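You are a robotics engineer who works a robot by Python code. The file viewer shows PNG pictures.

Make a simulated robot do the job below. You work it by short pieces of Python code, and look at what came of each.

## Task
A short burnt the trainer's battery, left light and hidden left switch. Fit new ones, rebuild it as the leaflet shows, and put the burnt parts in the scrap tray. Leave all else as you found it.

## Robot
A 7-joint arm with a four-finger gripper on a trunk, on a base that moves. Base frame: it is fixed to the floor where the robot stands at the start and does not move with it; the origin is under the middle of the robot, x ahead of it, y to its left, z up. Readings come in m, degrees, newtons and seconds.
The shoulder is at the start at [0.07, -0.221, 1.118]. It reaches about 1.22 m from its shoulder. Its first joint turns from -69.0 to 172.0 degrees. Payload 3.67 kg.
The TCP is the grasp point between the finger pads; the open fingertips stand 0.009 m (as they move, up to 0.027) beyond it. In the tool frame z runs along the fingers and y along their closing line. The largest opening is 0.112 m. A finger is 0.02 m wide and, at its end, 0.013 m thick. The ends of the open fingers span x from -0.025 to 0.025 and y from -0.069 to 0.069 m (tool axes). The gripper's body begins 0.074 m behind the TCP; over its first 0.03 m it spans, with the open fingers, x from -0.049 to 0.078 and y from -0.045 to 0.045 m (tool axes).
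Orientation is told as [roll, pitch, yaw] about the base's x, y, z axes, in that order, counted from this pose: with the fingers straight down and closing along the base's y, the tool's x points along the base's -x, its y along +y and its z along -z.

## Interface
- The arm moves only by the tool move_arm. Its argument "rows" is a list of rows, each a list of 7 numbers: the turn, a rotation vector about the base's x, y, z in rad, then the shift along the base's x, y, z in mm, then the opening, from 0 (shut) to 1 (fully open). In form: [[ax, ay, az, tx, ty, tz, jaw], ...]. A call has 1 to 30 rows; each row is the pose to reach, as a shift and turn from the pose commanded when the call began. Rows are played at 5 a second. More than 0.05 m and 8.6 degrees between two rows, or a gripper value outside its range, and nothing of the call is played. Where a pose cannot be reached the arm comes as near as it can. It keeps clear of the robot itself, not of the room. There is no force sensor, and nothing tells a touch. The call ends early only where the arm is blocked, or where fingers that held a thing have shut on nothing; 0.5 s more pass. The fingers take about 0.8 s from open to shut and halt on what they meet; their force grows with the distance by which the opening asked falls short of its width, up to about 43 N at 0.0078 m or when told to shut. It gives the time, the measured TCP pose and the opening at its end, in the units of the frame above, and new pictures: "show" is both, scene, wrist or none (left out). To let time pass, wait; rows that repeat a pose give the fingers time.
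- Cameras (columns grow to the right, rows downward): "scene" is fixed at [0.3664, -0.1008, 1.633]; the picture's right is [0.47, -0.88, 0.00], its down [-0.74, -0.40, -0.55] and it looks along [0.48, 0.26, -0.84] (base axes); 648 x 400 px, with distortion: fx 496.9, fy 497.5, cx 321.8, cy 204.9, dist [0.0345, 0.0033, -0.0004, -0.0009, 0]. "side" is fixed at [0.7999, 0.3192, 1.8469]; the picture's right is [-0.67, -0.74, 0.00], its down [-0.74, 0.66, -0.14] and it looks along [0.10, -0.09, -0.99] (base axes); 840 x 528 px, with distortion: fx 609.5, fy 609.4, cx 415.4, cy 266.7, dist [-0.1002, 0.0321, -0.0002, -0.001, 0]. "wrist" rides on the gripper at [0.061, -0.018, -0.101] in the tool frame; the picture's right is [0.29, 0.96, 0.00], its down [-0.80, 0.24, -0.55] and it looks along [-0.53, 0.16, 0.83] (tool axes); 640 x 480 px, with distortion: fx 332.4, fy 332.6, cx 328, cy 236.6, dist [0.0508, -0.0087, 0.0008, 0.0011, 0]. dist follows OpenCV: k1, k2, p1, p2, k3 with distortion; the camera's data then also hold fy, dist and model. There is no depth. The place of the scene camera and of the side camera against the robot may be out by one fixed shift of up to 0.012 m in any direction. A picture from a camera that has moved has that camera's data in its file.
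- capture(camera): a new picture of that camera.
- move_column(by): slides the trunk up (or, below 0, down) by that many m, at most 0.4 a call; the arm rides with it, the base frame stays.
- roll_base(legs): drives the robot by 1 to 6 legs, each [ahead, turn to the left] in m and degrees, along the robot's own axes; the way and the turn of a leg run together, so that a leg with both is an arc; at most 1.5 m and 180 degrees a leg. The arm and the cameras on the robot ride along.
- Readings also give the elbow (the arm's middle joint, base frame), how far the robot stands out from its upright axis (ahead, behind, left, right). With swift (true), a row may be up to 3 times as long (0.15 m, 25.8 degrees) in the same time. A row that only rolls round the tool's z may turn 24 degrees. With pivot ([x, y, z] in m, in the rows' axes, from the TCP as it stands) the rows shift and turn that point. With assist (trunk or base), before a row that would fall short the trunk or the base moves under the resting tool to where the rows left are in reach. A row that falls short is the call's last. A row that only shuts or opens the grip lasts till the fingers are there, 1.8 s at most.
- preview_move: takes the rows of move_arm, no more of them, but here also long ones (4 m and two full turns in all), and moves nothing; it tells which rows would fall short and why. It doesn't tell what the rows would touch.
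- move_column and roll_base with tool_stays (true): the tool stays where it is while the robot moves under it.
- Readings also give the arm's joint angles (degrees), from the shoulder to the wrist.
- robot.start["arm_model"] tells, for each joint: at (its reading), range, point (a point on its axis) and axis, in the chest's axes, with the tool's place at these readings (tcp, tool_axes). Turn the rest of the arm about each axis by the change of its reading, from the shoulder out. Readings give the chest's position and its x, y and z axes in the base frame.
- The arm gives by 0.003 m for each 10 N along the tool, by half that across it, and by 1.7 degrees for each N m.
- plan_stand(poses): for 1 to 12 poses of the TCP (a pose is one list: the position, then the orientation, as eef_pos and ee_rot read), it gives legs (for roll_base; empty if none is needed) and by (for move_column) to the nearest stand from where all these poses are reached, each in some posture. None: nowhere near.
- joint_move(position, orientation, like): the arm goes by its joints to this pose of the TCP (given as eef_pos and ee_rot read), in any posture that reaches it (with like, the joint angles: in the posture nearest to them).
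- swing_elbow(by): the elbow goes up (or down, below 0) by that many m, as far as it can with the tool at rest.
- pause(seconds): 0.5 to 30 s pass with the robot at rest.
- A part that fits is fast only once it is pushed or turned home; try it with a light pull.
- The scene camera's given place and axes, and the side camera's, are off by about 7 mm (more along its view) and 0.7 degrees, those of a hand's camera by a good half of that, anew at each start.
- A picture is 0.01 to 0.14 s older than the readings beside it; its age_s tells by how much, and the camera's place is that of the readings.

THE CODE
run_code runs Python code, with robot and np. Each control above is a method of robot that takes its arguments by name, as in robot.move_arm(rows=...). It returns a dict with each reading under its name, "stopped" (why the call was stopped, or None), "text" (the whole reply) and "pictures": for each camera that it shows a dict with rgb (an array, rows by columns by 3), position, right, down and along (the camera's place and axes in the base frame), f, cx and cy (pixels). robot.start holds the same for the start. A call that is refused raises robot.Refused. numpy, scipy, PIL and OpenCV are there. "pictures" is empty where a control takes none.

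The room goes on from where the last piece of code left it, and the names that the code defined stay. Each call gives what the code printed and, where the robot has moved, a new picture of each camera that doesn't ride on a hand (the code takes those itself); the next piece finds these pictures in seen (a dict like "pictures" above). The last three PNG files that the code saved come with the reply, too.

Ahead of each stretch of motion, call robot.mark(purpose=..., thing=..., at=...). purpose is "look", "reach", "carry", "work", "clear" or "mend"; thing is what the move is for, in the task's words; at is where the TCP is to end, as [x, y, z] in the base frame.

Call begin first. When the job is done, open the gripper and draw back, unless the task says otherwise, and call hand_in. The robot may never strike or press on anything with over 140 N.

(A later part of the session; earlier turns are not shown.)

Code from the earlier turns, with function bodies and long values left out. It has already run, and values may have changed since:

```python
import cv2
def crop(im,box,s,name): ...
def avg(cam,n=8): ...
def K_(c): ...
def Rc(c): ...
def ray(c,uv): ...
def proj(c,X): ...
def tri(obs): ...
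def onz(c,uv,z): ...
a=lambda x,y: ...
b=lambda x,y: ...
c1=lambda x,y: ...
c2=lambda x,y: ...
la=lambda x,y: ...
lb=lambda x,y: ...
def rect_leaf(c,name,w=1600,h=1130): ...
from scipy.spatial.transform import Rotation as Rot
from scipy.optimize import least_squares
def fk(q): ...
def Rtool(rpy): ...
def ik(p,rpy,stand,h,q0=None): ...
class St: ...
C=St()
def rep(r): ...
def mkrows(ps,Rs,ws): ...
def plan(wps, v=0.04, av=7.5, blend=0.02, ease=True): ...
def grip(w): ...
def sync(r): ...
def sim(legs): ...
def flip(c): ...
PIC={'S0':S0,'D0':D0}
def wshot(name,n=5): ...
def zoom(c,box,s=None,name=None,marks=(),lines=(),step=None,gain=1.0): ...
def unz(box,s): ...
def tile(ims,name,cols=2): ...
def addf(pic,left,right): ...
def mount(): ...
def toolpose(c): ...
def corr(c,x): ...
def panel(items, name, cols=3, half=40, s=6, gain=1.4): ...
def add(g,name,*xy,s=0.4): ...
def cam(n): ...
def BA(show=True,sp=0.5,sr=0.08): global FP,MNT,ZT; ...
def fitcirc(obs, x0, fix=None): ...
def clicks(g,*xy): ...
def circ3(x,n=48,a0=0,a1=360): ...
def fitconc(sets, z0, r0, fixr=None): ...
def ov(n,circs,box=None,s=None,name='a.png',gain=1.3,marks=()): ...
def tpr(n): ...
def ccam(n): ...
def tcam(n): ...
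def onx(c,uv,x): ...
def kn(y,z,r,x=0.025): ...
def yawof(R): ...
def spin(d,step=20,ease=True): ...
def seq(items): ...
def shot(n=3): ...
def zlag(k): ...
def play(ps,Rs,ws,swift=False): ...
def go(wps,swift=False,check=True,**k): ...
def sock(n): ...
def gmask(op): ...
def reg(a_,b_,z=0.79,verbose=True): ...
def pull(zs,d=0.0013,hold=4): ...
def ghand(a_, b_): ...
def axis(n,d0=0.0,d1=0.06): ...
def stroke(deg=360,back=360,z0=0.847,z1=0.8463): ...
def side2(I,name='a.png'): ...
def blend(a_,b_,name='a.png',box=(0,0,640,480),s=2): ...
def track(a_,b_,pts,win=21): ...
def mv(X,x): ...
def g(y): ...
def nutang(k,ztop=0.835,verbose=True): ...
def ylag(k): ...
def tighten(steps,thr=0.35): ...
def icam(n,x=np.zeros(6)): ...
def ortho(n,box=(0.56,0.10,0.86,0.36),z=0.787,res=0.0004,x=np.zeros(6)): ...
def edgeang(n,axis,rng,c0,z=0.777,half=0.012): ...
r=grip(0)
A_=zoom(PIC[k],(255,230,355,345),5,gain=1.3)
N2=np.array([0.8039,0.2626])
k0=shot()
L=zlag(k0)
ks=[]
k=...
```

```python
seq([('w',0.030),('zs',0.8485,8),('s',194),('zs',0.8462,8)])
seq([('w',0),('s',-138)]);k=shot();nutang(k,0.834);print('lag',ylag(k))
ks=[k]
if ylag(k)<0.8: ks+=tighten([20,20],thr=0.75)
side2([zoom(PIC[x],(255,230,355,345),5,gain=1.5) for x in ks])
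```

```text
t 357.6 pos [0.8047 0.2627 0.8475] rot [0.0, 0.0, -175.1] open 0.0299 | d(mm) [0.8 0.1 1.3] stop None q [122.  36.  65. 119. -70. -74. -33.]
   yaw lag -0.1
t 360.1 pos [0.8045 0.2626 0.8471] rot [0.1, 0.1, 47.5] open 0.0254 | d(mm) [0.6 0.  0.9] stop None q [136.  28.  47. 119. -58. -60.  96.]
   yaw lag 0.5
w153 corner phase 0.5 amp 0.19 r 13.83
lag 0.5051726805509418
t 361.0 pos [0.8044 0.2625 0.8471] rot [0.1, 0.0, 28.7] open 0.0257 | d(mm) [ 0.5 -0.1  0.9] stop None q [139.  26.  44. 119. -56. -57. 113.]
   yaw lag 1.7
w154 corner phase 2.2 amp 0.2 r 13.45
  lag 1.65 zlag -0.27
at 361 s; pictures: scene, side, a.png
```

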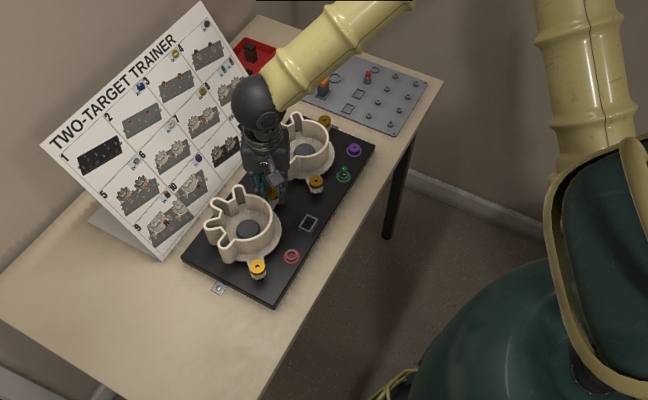

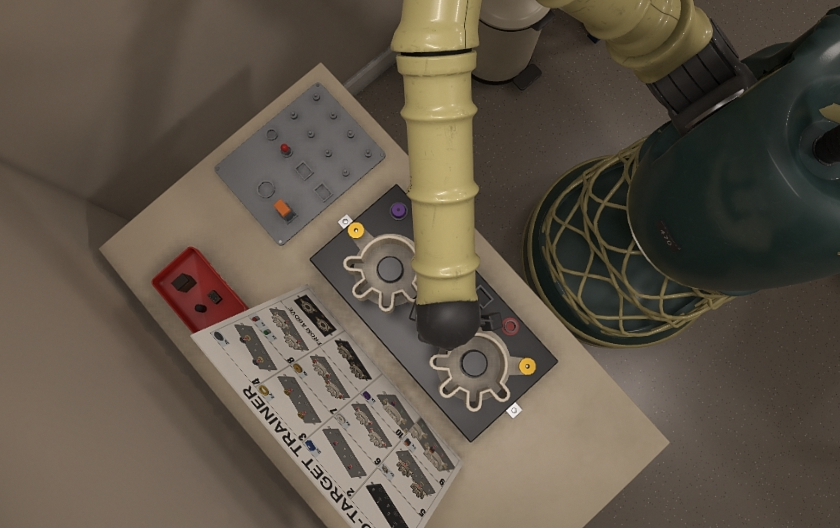

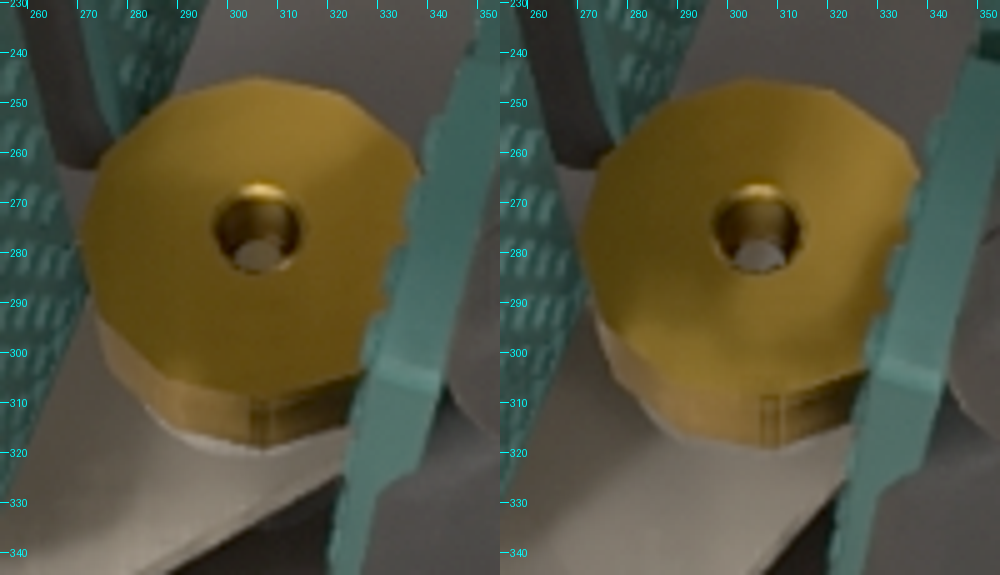

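```python
k0=ks[-1]
seq([('z',0.8488),('z',0.8488)]);k=shot();print(zlag(k));x=reg(k0,k);nutang(k,0.834)
if x[2]<1.0:
    robot.mark(purpose='clear',thing='inner nut',at=[*N2,0.89])
    grip(0.030);k2=shot();print(zlag(k2));reg(k,k2);nutang(k2,0.834)
for kk,v in PIC.items():
    if 'cmd' in v and (v['cmd'][0][0]>1.0 or v['cmd'][0][1]<0.19 and v['cmd'][0][0]>0.69):
        print(kk,v['cmd'][0].round(4),round(yawof(v['cmd'][1])),round(v['op'],4))
```

```text
t 361.5 pos [0.8045 0.2625 0.8472] rot [0.1, 0.1, 28.1] open 0.0257 | d(mm) [ 0.6 -0.1 -1.6] stop None q [139.  26.  44. 119. -55. -57. 114.]
   yaw lag 1.1
0.0017802656374649173
w154 -> w155 moved mm [-0.    0.02  0.22] deg [-0.03  0.12 -0.36] cmd [0.  0.  2.6] n 160 med 0.24
w155 corner phase -1.7 amp 0.1 r 14.77
t 362.8 pos [0.8034 0.2621 0.8487] rot [0.1, 0.2, 26.6] open 0.0295 | d(mm) [-0.5 -0.5 -0.1] stop None q [139.  26.  44. 119. -55. -57. 115.]
-0.00047309813023987957
w155 -> w156 moved mm [-0.35 -0.2   4.26] deg [ 0.23  0.16 -1.63] cmd [0. 0. 0.] n 152 med 0.57
w156 corner phase 4.1 amp 0.13 r 13.6
w0 [0.8035 0.1289 0.9802] 89 0.0597
w1 [0.795 0.162 0.935] 45 0.0508
w2 [0.79  0.174 0.89 ] 0 0.0415
w3 [0.7893 0.174  0.838 ] 0 0.0174
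w4 [0.7893 0.174  0.875 ] 0 0.0174
w5 [1.15 0.2  0.91] 75 0.0174
w6 [1.15  0.535 0.875] 90 0.0174
w7 [1.163  0.552  0.8195] 90 0.03
w8 [1.17  0.33  0.905] 90 0.0399
w9 [0.718 0.172 0.875] 90 0.0349
w10 [0.7178 0.1712 0.819 ] 90 0.0295
w11 [0.7178 0.1712 0.819 ] 90 0.0086
w12 [0.7178 0.1712 0.86  ] 90 0.0086
w13 [1.11   0.558  0.8015] 90 0.0086
w14 [1.11   0.558  0.8015] 90 0.024
w79 [1.11   0.5285 0.835 ] 180 0.014
w80 [1.11   0.5285 0.7965] 180 0.014
w81 [1.11   0.5285 0.7965] 180 0.0192
w82 [1.2164 0.3579 0.83  ] 180 0.0303
w83 [1.2151 0.3566 0.7985] 180 0.0272
w84 [1.2151 0.3566 0.7985] 180 0.0144
at 363 s; pictures: scene, side
```

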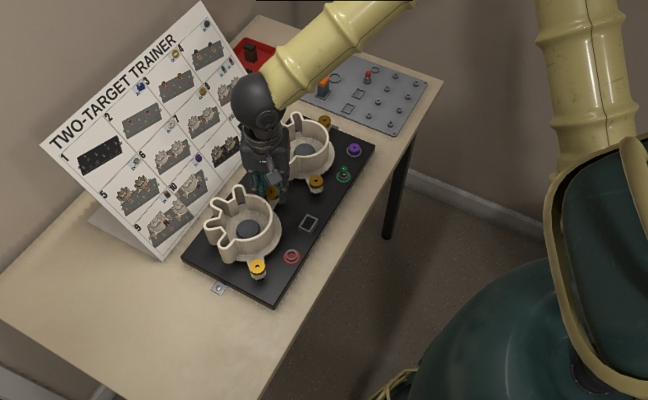

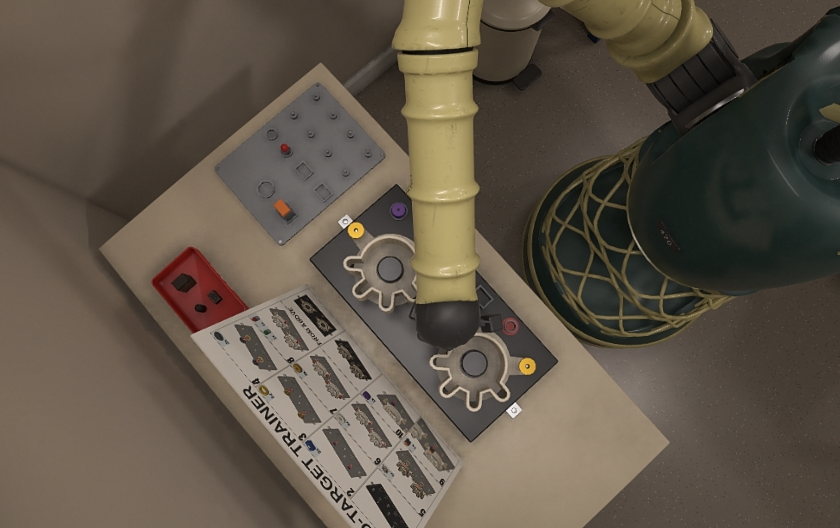

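```python
L0=np.array([1.2305,0.2552,0.7996]);I=[]
for n in ('w5','w8','w82','w83'):
    c=ccam(n);u=proj(c,L0);print(n,u)
    if 0<u[0]<640 and 0<u[1]<480:
        I.append(zoom(PIC[n],(u[0]-45,u[1]-40,u[0]+45,u[1]+70),5,gain=1.3,marks=[u,proj(c,[*L0[:2],0.7705])]))
side2(I)
side2([zoom(PIC[x],(255,230,355,345),5,gain=1.8) for x in ('w9','w10','w11','w12')],'b.png')
zoom(PIC['S0'],(100,80,290,265),6,'c.png')
```

```text
w5 [422.5479 275.5902]
w8 [386.0422 547.445 ]
w82 [ 76.5948 261.828 ]
w83 [ 26.4483 222.0845]
at 363 s; pictures: a.png, b.png, c.png
```

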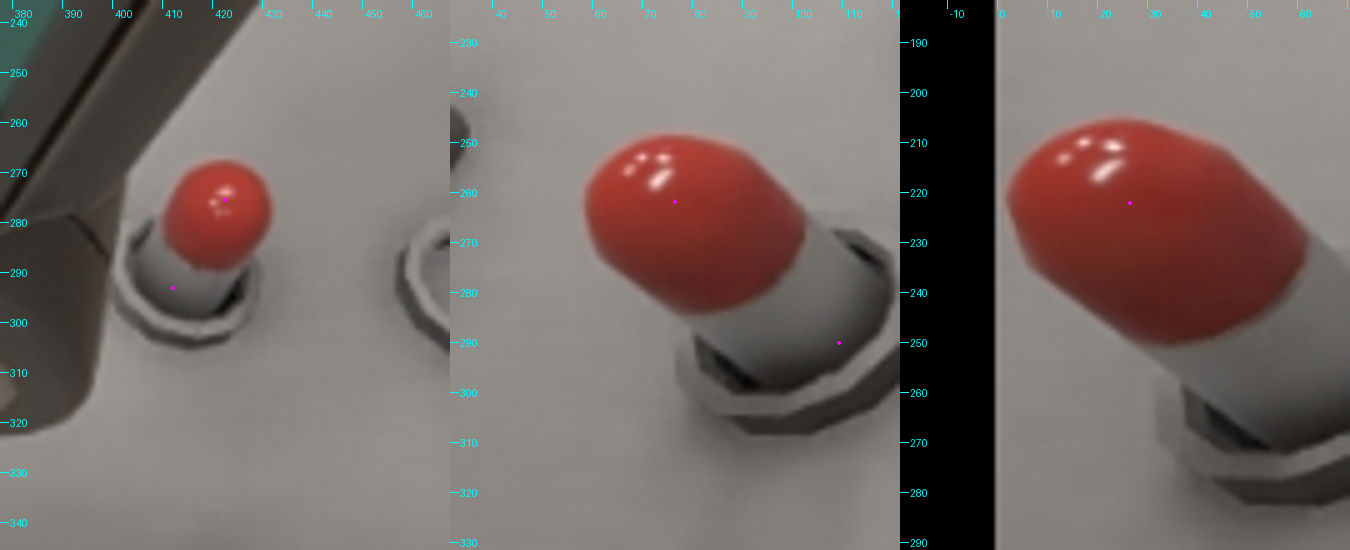

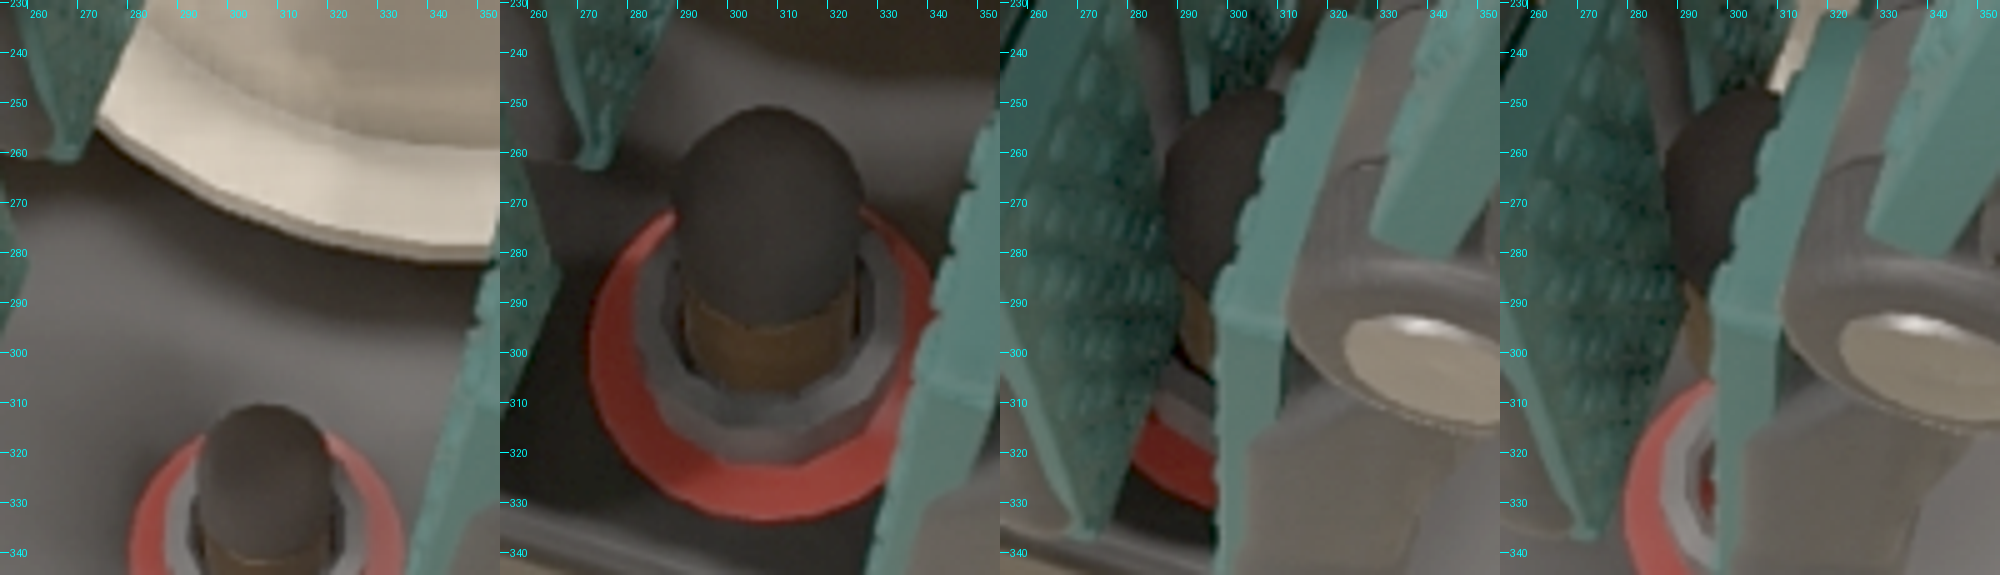

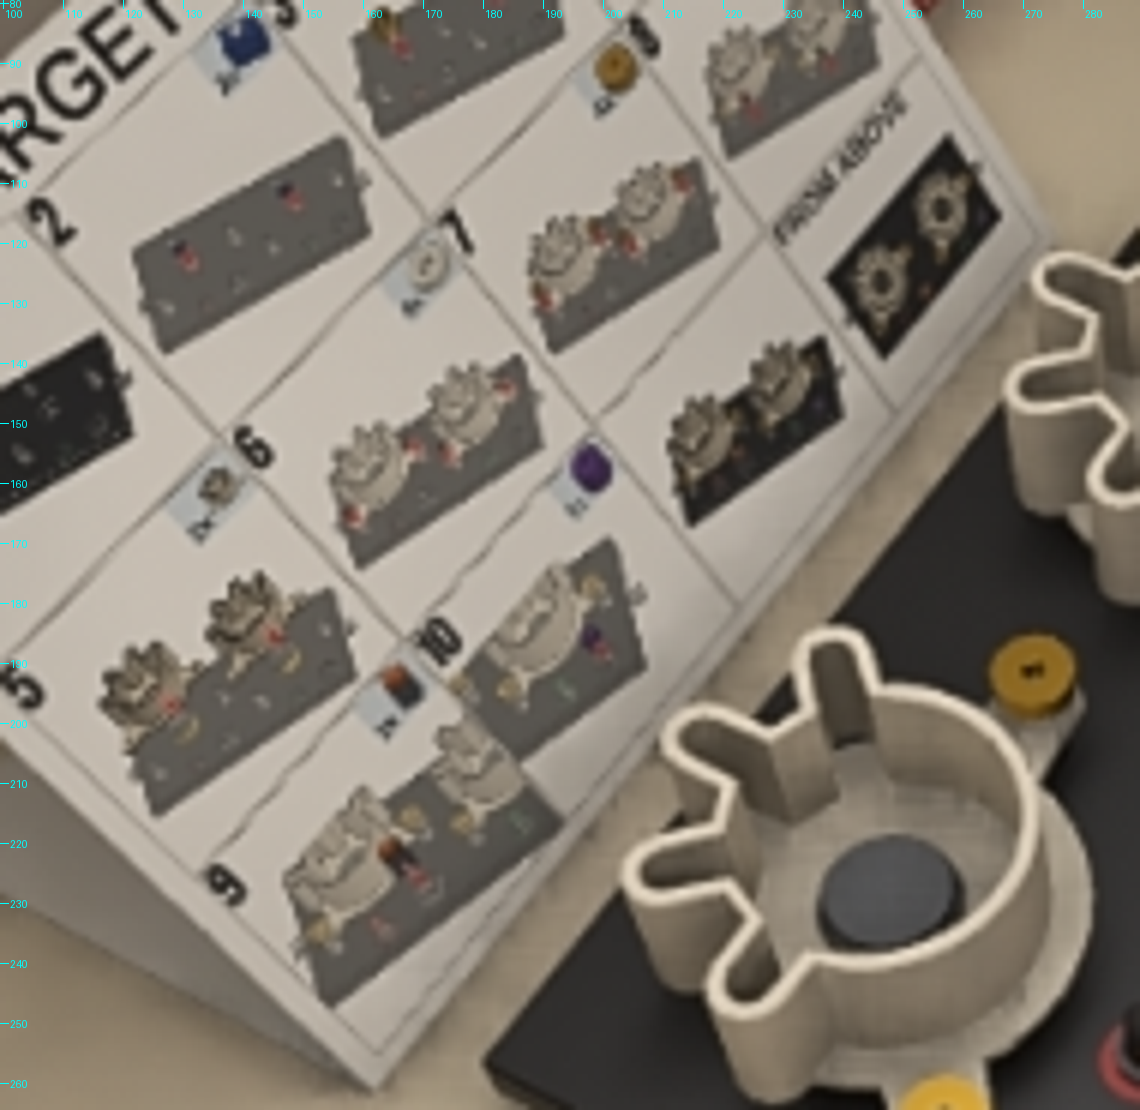

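```python
robot.mark(purpose='reach',thing='new left light',at=[1.230,0.255,0.805])
go([((*N2,0.865),None,None,0.016),((0.806,0.2626,0.892),None,None,0.03),((0.84,0.262,0.912),(0,0,32),0.030),((1.05,0.258,0.912),(0,0,65),0.030,0.048),((1.20,0.2555,0.885),(0,0,88),0.030,0.045),((1.230,0.255,0.862),(0,0,90),0.030,0.03),((1.230,0.255,0.832),(0,0,90),0.030,0.016)])
k=shot(); tpr(k)
c=ccam(k)
zoom(PIC[k],(250,245,370,365),8,'a.png',gain=1.3,marks=[proj(c,(1.230,0.255,0.8005))],lines=[proj(c,circ3((1.230,0.255,z,r_))) for z,r_ in ((0.7935,0.007),(0.7745,0.010))])
```

```text
t 366.4 pos [1.2297 0.2549 0.831 ] rot [0.0, 0.0, 90.0] open 0.0295 | d(mm) [-0.3 -0.1 -1. ] stop None q [137.  63.  38. 102. -72. -78.  16.]
w157 camtool [1.2298 0.2554 0.8326] read [1.2297 0.2549 0.831 ] cmd [1.23  0.255 0.832] [-0.01 -0.09 89.97]
at 366 s; pictures: scene, side, a.png
```

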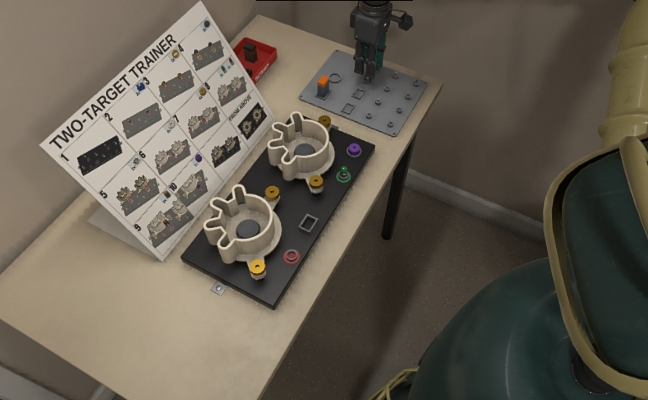

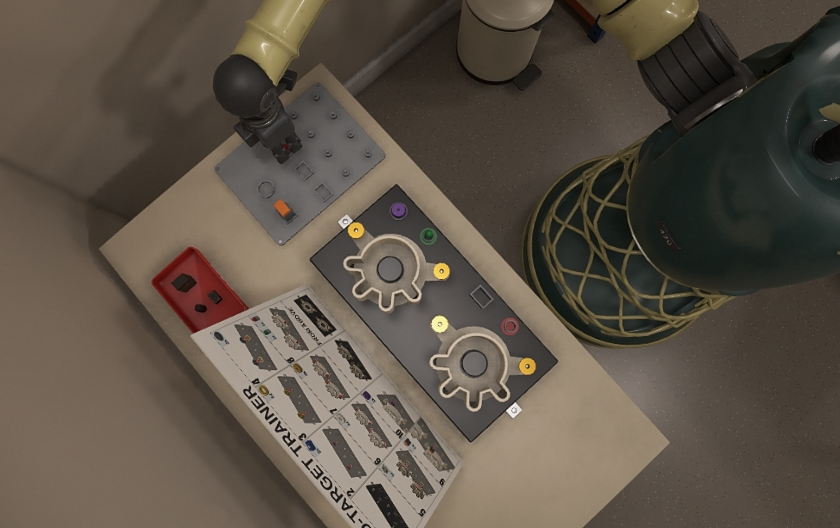

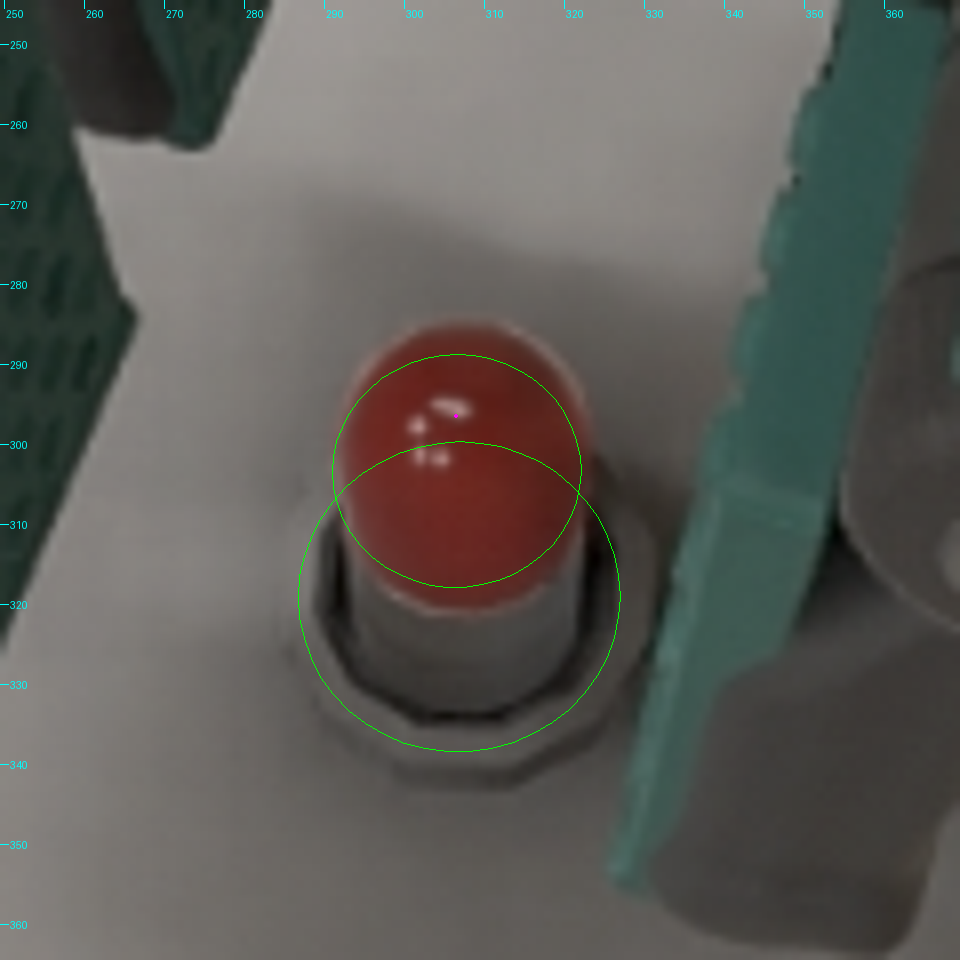

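```python
print(onz(c,(307.4,318),0.7745))
go([((1.2303,0.2556,0.805),None,0.026,0.010)])
ka=shot()
grip(0)
k=shot(); tpr(k)
side2([zoom(PIC[x],(255,230,355,345),5,gain=1.6) for x in (ka,k,'w11')])
```

```text
[1.2302 0.2553 0.7745]
t 367.5 pos [1.2309 0.2552 0.8045] rot [0.0, 0.0, 90.0] open 0.0263 | d(mm) [ 0.6 -0.4 -0.5] stop None q [135.  63.  38. 103. -73. -76.  16.]
t 368.1 pos [1.2308 0.2555 0.8046] rot [0.1, 0.0, 90.0] open 0.0089 | d(mm) [ 0.5 -0.1 -0.4] stop None q [135.  63.  38. 103. -73. -76.  16.]
w159 camtool [1.2315 0.2568 0.8058] read [1.2308 0.2555 0.8046] cmd [1.2303 0.2556 0.805 ] [ 0.21 -0.09 90.03]
at 368 s; pictures: scene, side, a.png
```

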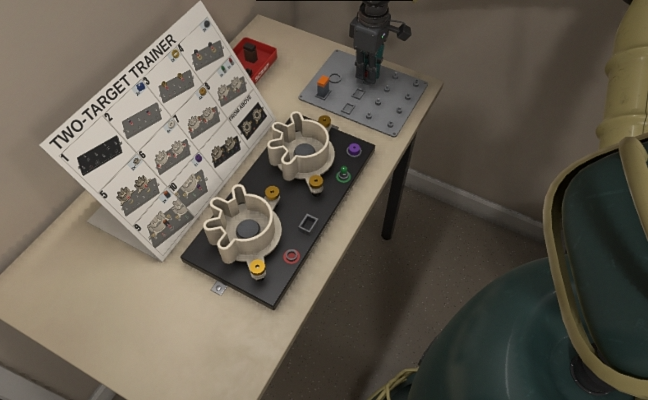

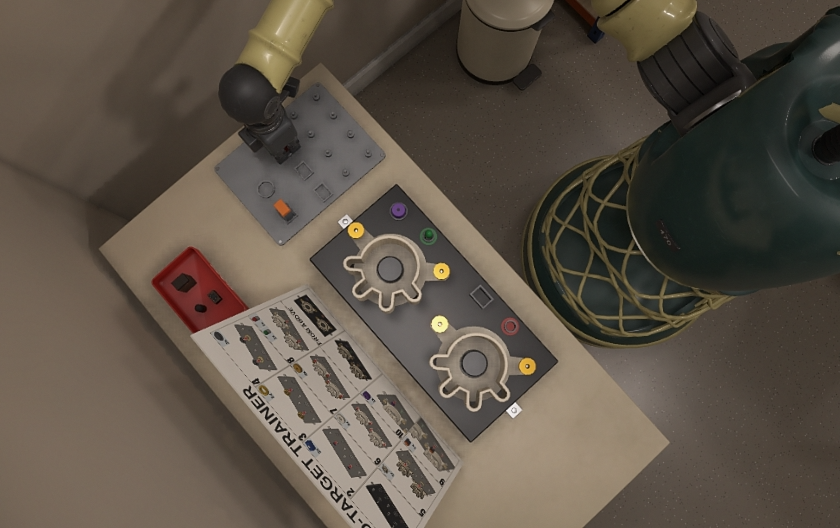

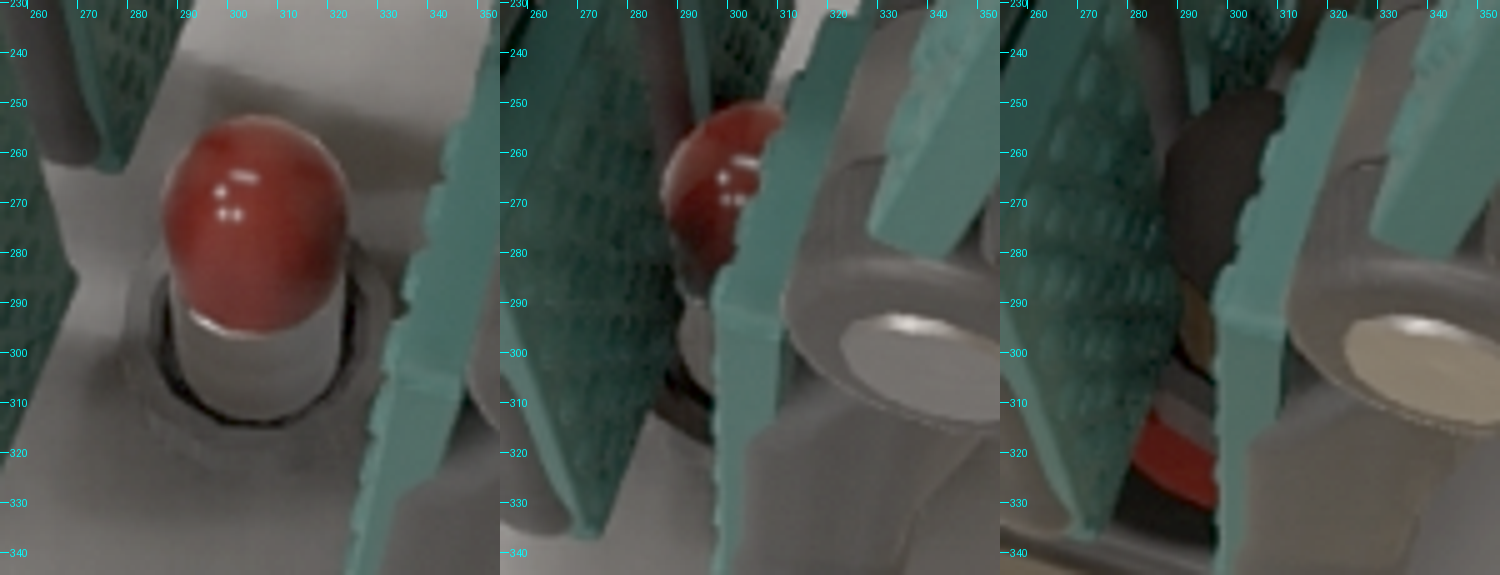

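```python
reg('w10','w11')
robot.mark(purpose='carry',thing='new left light',at=[0.7183,0.1703,0.8212])
go([((1.2303,0.2556,0.822),None,None,0.012),((1.215,0.25,0.86),None,None,0.035),((1.08,0.20,0.91),None,None,0.047),((0.95,0.175,0.91),None,None,0.047),((0.76,0.1703,0.89),None,None,0.047),((0.7183,0.1703,0.865),None,None,0.028),((0.7183,0.1703,0.836),None,None,0.012)])
k=shot(); tpr(k);c=ccam(k)
SK=np.array([0.7186,0.171])
zoom(PIC[k],(250,235,370,365),8,'a.png',gain=1.6,lines=[proj(c,circ3((*SK,z,r_))) for z,r_ in ((0.7965,0.011),(0.7875,0.0155))])
S=avg('scene');zoom(S,(262,205,332,275),12,'b.png',gain=1.5)
```

```text
w10 -> w11 moved mm [ 0.66 -0.36  0.33] deg [-0.02 -0.1  -0.07] cmd [0. 0. 0.] n 67 med 0.15
t 372.2 pos [0.7178 0.17   0.835 ] rot [0.1, 0.0, 90.0] open 0.0089 | d(mm) [-0.5 -0.3 -1. ] stop None q [136.  24.  55. 130. -61. -57.  71.]
w160 camtool [0.7181 0.1709 0.8358] read [0.7178 0.17   0.835 ] cmd [0.7183 0.1703 0.836 ] [ 0.05 -0.02 89.97]
at 372 s; pictures: scene, side, a.png, b.png
```

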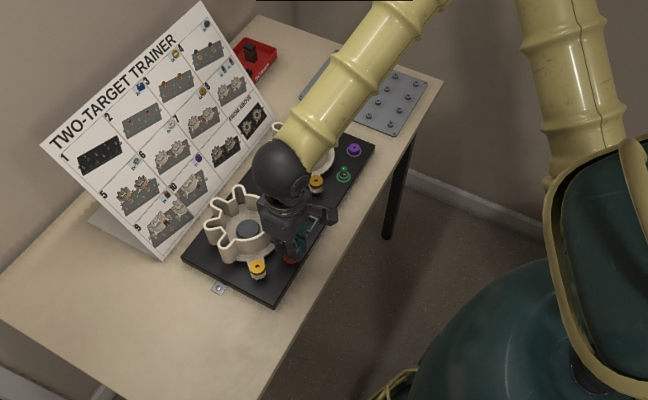

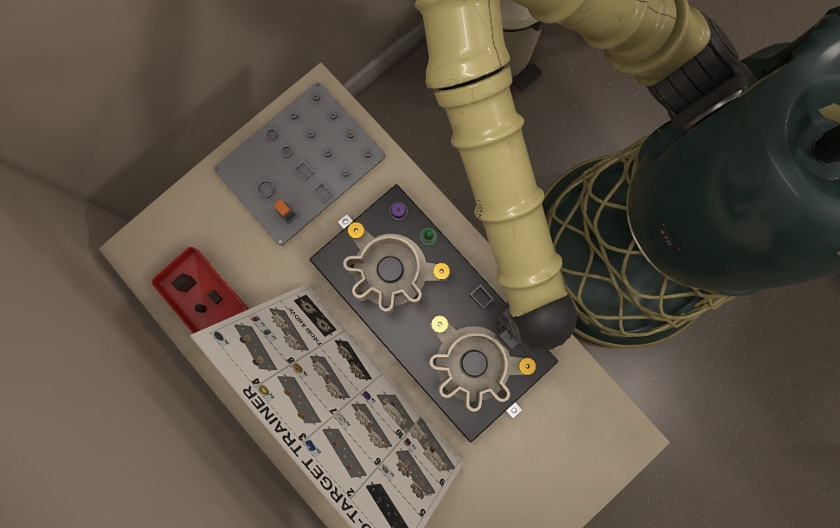

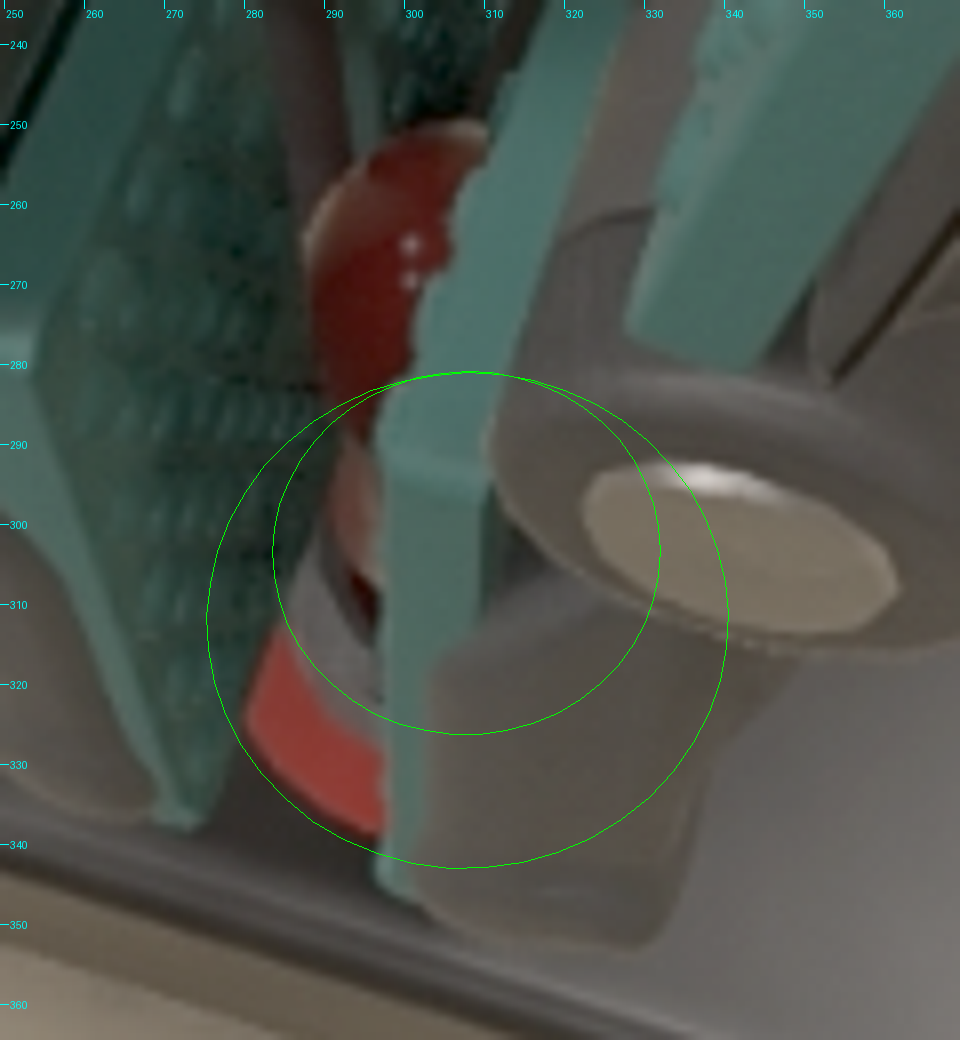

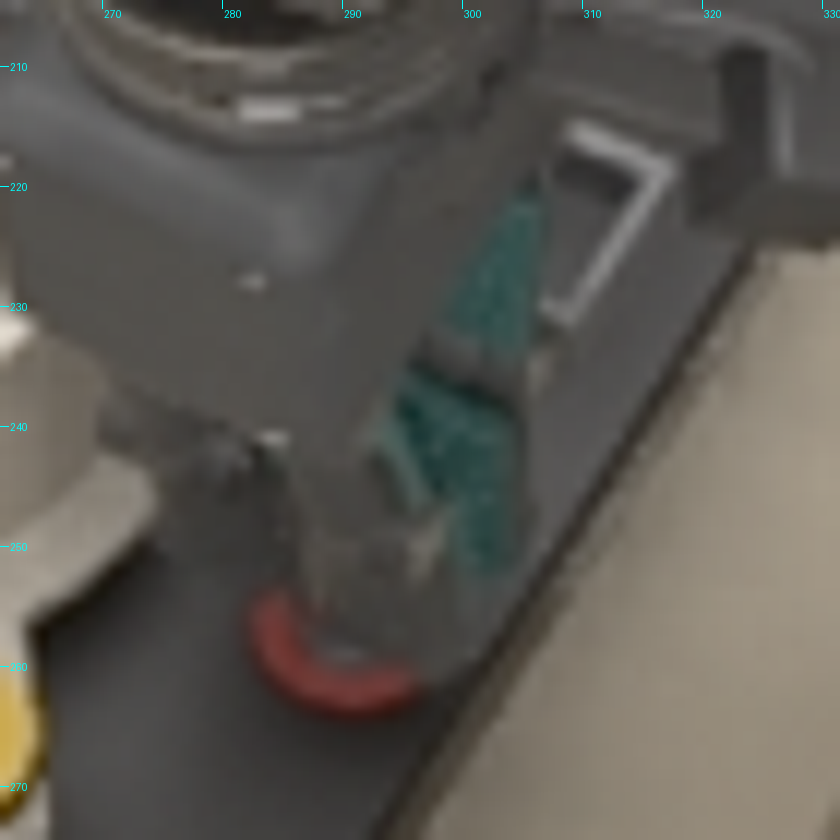

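```python
ka=k
go([((0.7184,0.1706,0.8205),None,None,0.004)])
k=shot(); tpr(k);print(zlag(k));reg('w11',k)
side2([zoom(PIC[x],(255,230,355,345),5,gain=1.6) for x in (ka,k,'w11')])
```

```text
t 373.6 pos [0.7175 0.1696 0.8227] rot [0.0, -0.1, 90.0] open 0.0089 | d(mm) [-0.9 -1.   2.2] stop None q [135.  23.  54. 130. -63. -56.  72.]
w161 camtool [0.7195 0.1712 0.8209] read [0.7175 0.1696 0.8227] cmd [0.7184 0.1706 0.8205] [-0.06 -0.17 89.95]
-0.0013029342368049424
w11 -> w161 moved mm [ 0.28 -0.45  1.22] deg [-0.25 -0.18  0.22] cmd [ 0.6 -0.6  1.5] n 88 med 0.32
at 374 s; pictures: scene, side, a.png
```

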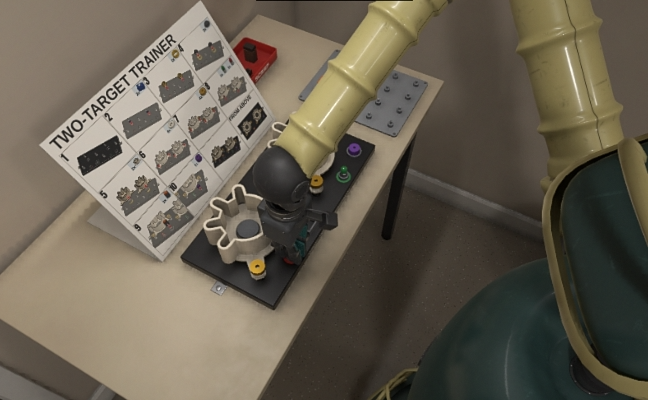

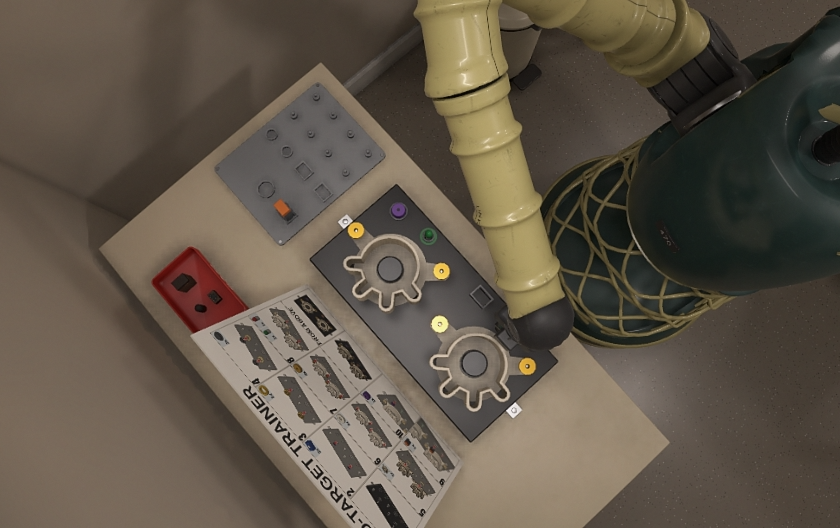

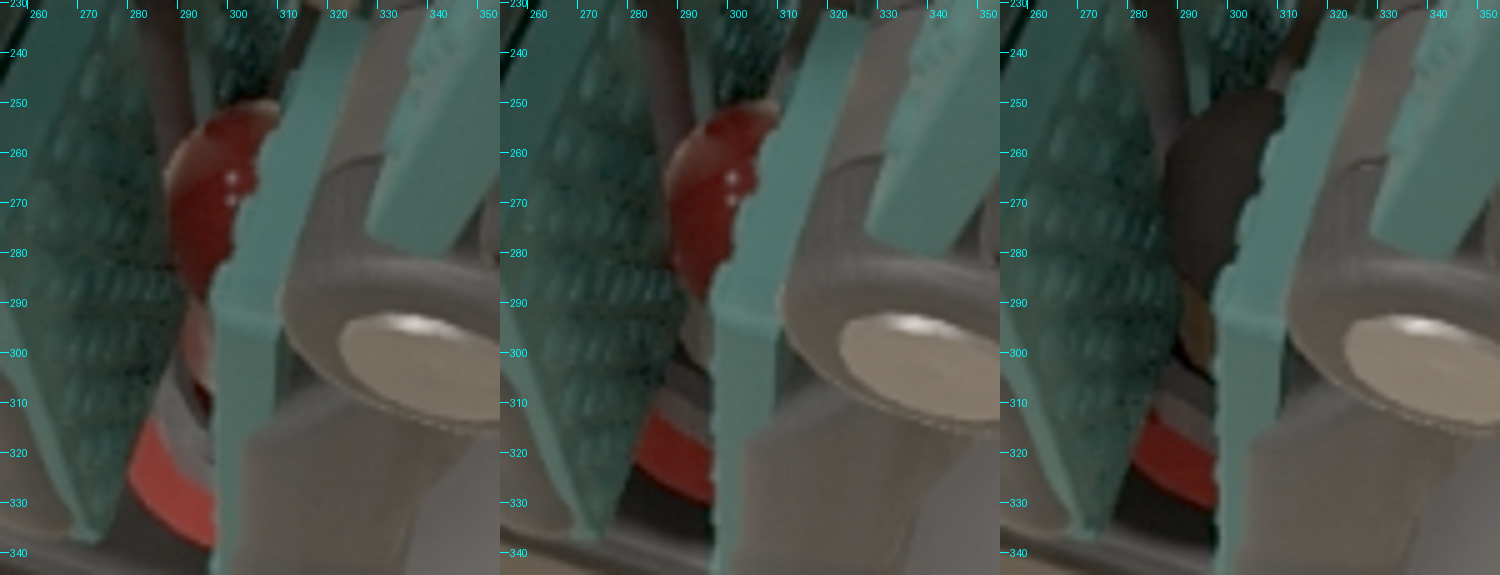

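```python
robot.mark(purpose='work',thing='new left light',at=[0.7184,0.1706,0.821])
k0=k
zs_=[0.817,0.8135,0.8105,0.8105]
play([np.array([*C.p[:2],z]) for z in zs_],[C.R]*4,[C.w]*4)
k1=shot();tpr(k1);reg(k0,k1)
side2([zoom(PIC[x],(255,230,355,345),5,gain=1.6) for x in (k0,k1)])
```

```text
t 374.6 pos [0.7176 0.1696 0.8226] rot [-0.1, -0.3, 89.9] open 0.0089 | d(mm) [-0.8 -1.  12.1] stop None q [135.  23.  54. 130. -63. -56.  72.]
w162 camtool [0.7178 0.1703 0.8219] read [0.7176 0.1696 0.8226] cmd [0.7184 0.1706 0.8105] [ 0.01 -0.34 89.84]
w161 -> w162 moved mm [ 0.09  0.13 -0.26] deg [ 0.1  -0.1  -0.06] cmd [  0.   0. -10.] n 88 med 0.09
at 375 s; pictures: scene, side, a.png
```

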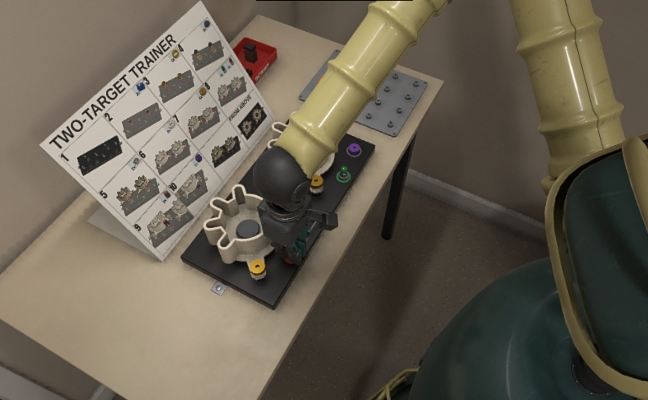

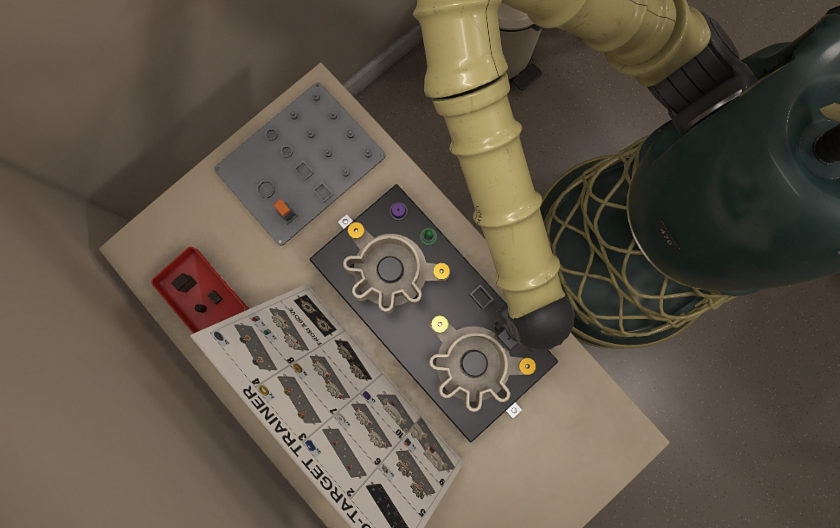

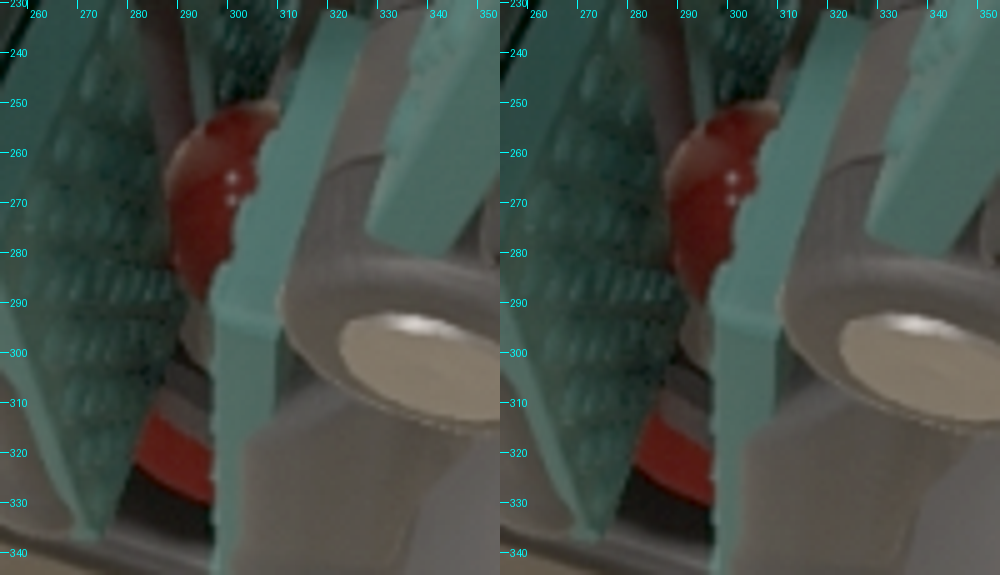

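```python
blend('w160','w162')
```

```text
at 375 s; pictures: a.png
```

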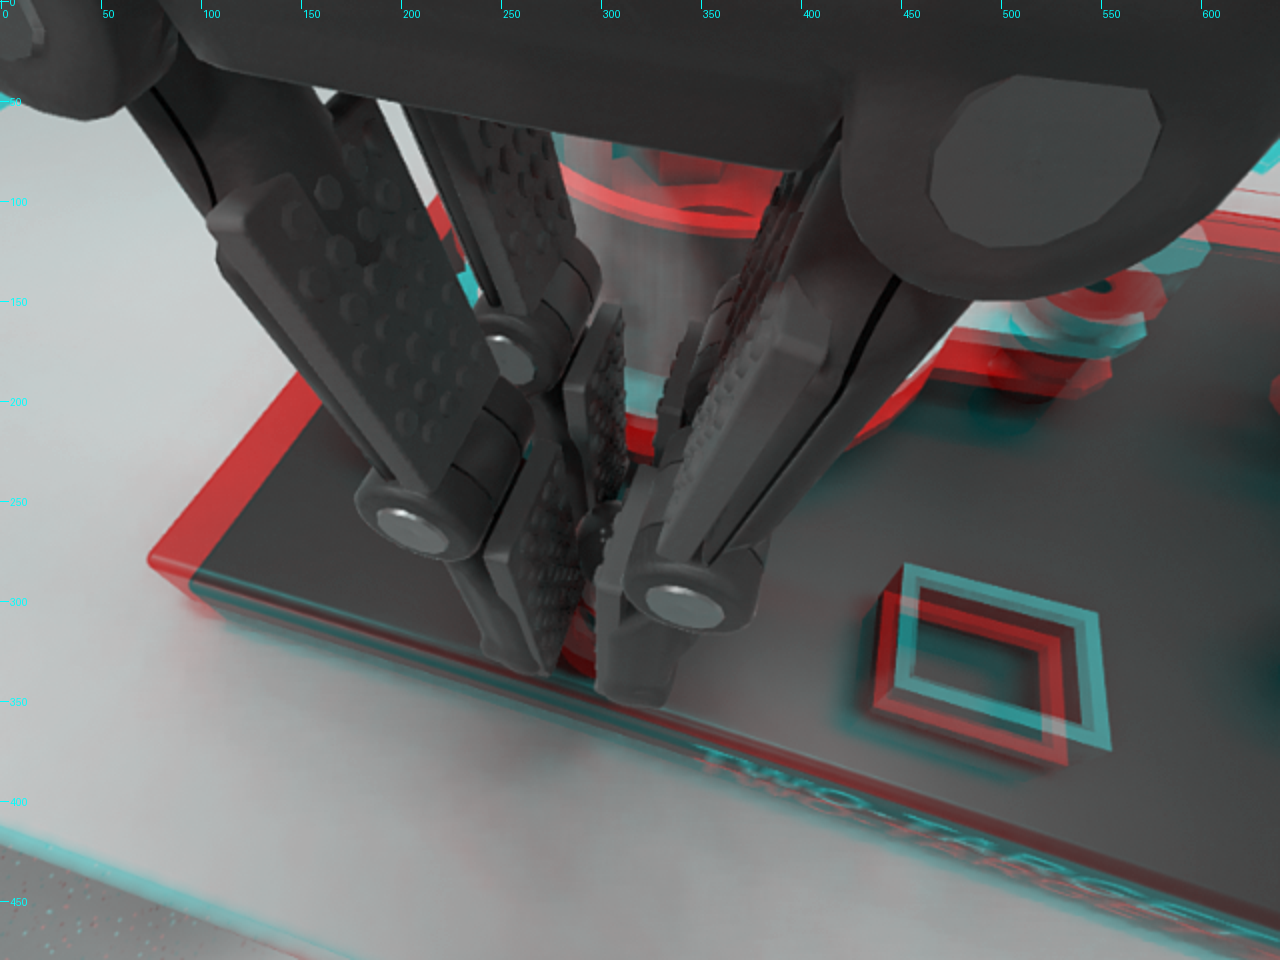

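```python
def regp(a_,b_,fixed,x0,win=17,wr=3.0):
    A,B=[cv2.GaussianBlur(cv2.cvtColor(PIC[n]['rgb'],cv2.COLOR_RGB2GRAY),(0,0),0.7) for n in (a_,b_)]
    B=np.clip(B*(A.mean()/B.mean()),0,255).astype(np.uint8)
    c=ccam(a_);T=PIC[a_]['cmd'][0];X=np.array([onz(c,*f) for f in fixed])
    m=lambda x:(X-T-x[:3]/1000)@Rot.from_rotvec(np.radians(x[3:])).as_matrix()+T
    p=np.array([f[0] for f in fixed],np.float32)[:,None];x0=np.r_[x0,0,0,0].astype(float)
    q=proj(c,m(x0)).astype(np.float32)[:,None].copy()
    q,st,_=cv2.calcOpticalFlowPyrLK(A,B,p,q,winSize=(win,win),maxLevel=0,criteria=(3,50,0.001),flags=cv2.OPTFLOW_USE_INITIAL_FLOW);q=q[:,0]
    s=least_squares(lambda x:np.r_[(proj(c,m(x))-q).ravel(),x[3:]*wr],x0,loss='soft_l1',f_scale=0.3)
    print(a_,b_,s.x.round(2),'-> pos',(T+s.x[:3]/1000).round(4),'res',np.abs(s.fun).max().round(2));return s.x
F=[((95,290),0.786),((443,297),0.804),((526,322),0.804),((530,378),0.804),((438,351),0.804),((372,388),0.78),((440,408),0.78),((500,428),0.78)]
for b_ in ('w161','w162'): regp('w160',b_,F,(0,0,-14.5))
c=ccam('w160')
H=np.array([onz(c,u,0.804) for u in [(441,294.5),(528.5,318.8),(533.5,382.3),(435.5,353.5)]]);print(H,H.mean(0))
```

```text
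w160 w161 [  0.51   0.66 -14.27  -0.04  -0.03  -0.02] -> pos [0.7188 0.171  0.8217] res 0.32
w160 w162 [  0.67   0.84 -14.54  -0.02  -0.07  -0.09] -> pos [0.719  0.1711 0.8215] res 0.27
[[0.7738 0.1886 0.804 ]
 [0.8086 0.1881 0.804 ]
 [0.8088 0.1627 0.804 ]
 [0.7737 0.1624 0.804 ]] [0.7912 0.1754 0.804 ]
at 375 s; pictures: none, as the robot has not moved
```

```python
pull(0.8215,0.0014,3)
k2=shot();tpr(k2);regp('w160',k2,F,(0,0,-14));reg('w161',k2)
side2([zoom(PIC[x],(255,230,355,345),5,gain=1.6) for x in (k1,k2)])
```

```text
t 375.9 pos [0.7176 0.1697 0.8226] rot [0.0, -0.2, 90.0] open 0.0089 | d(mm) [-0.8 -0.9 -0.3] stop None q [135.  23.  54. 130. -63. -56.  72.]
w163 camtool [0.7196 0.1709 0.8233] read [0.7176 0.1697 0.8226] cmd [0.7184 0.1706 0.8229] [-0.03 -0.25 89.93]
w160 w163 [  0.65   0.88 -14.46  -0.04  -0.03  -0.03] -> pos [0.719  0.1712 0.8215] res 0.28
w161 -> w163 moved mm [ 0.16  0.18 -0.17] deg [ 0.08  0.05 -0.01] cmd [0.  0.  2.4] n 88 med 0.09
at 376 s; pictures: scene, side, a.png
```

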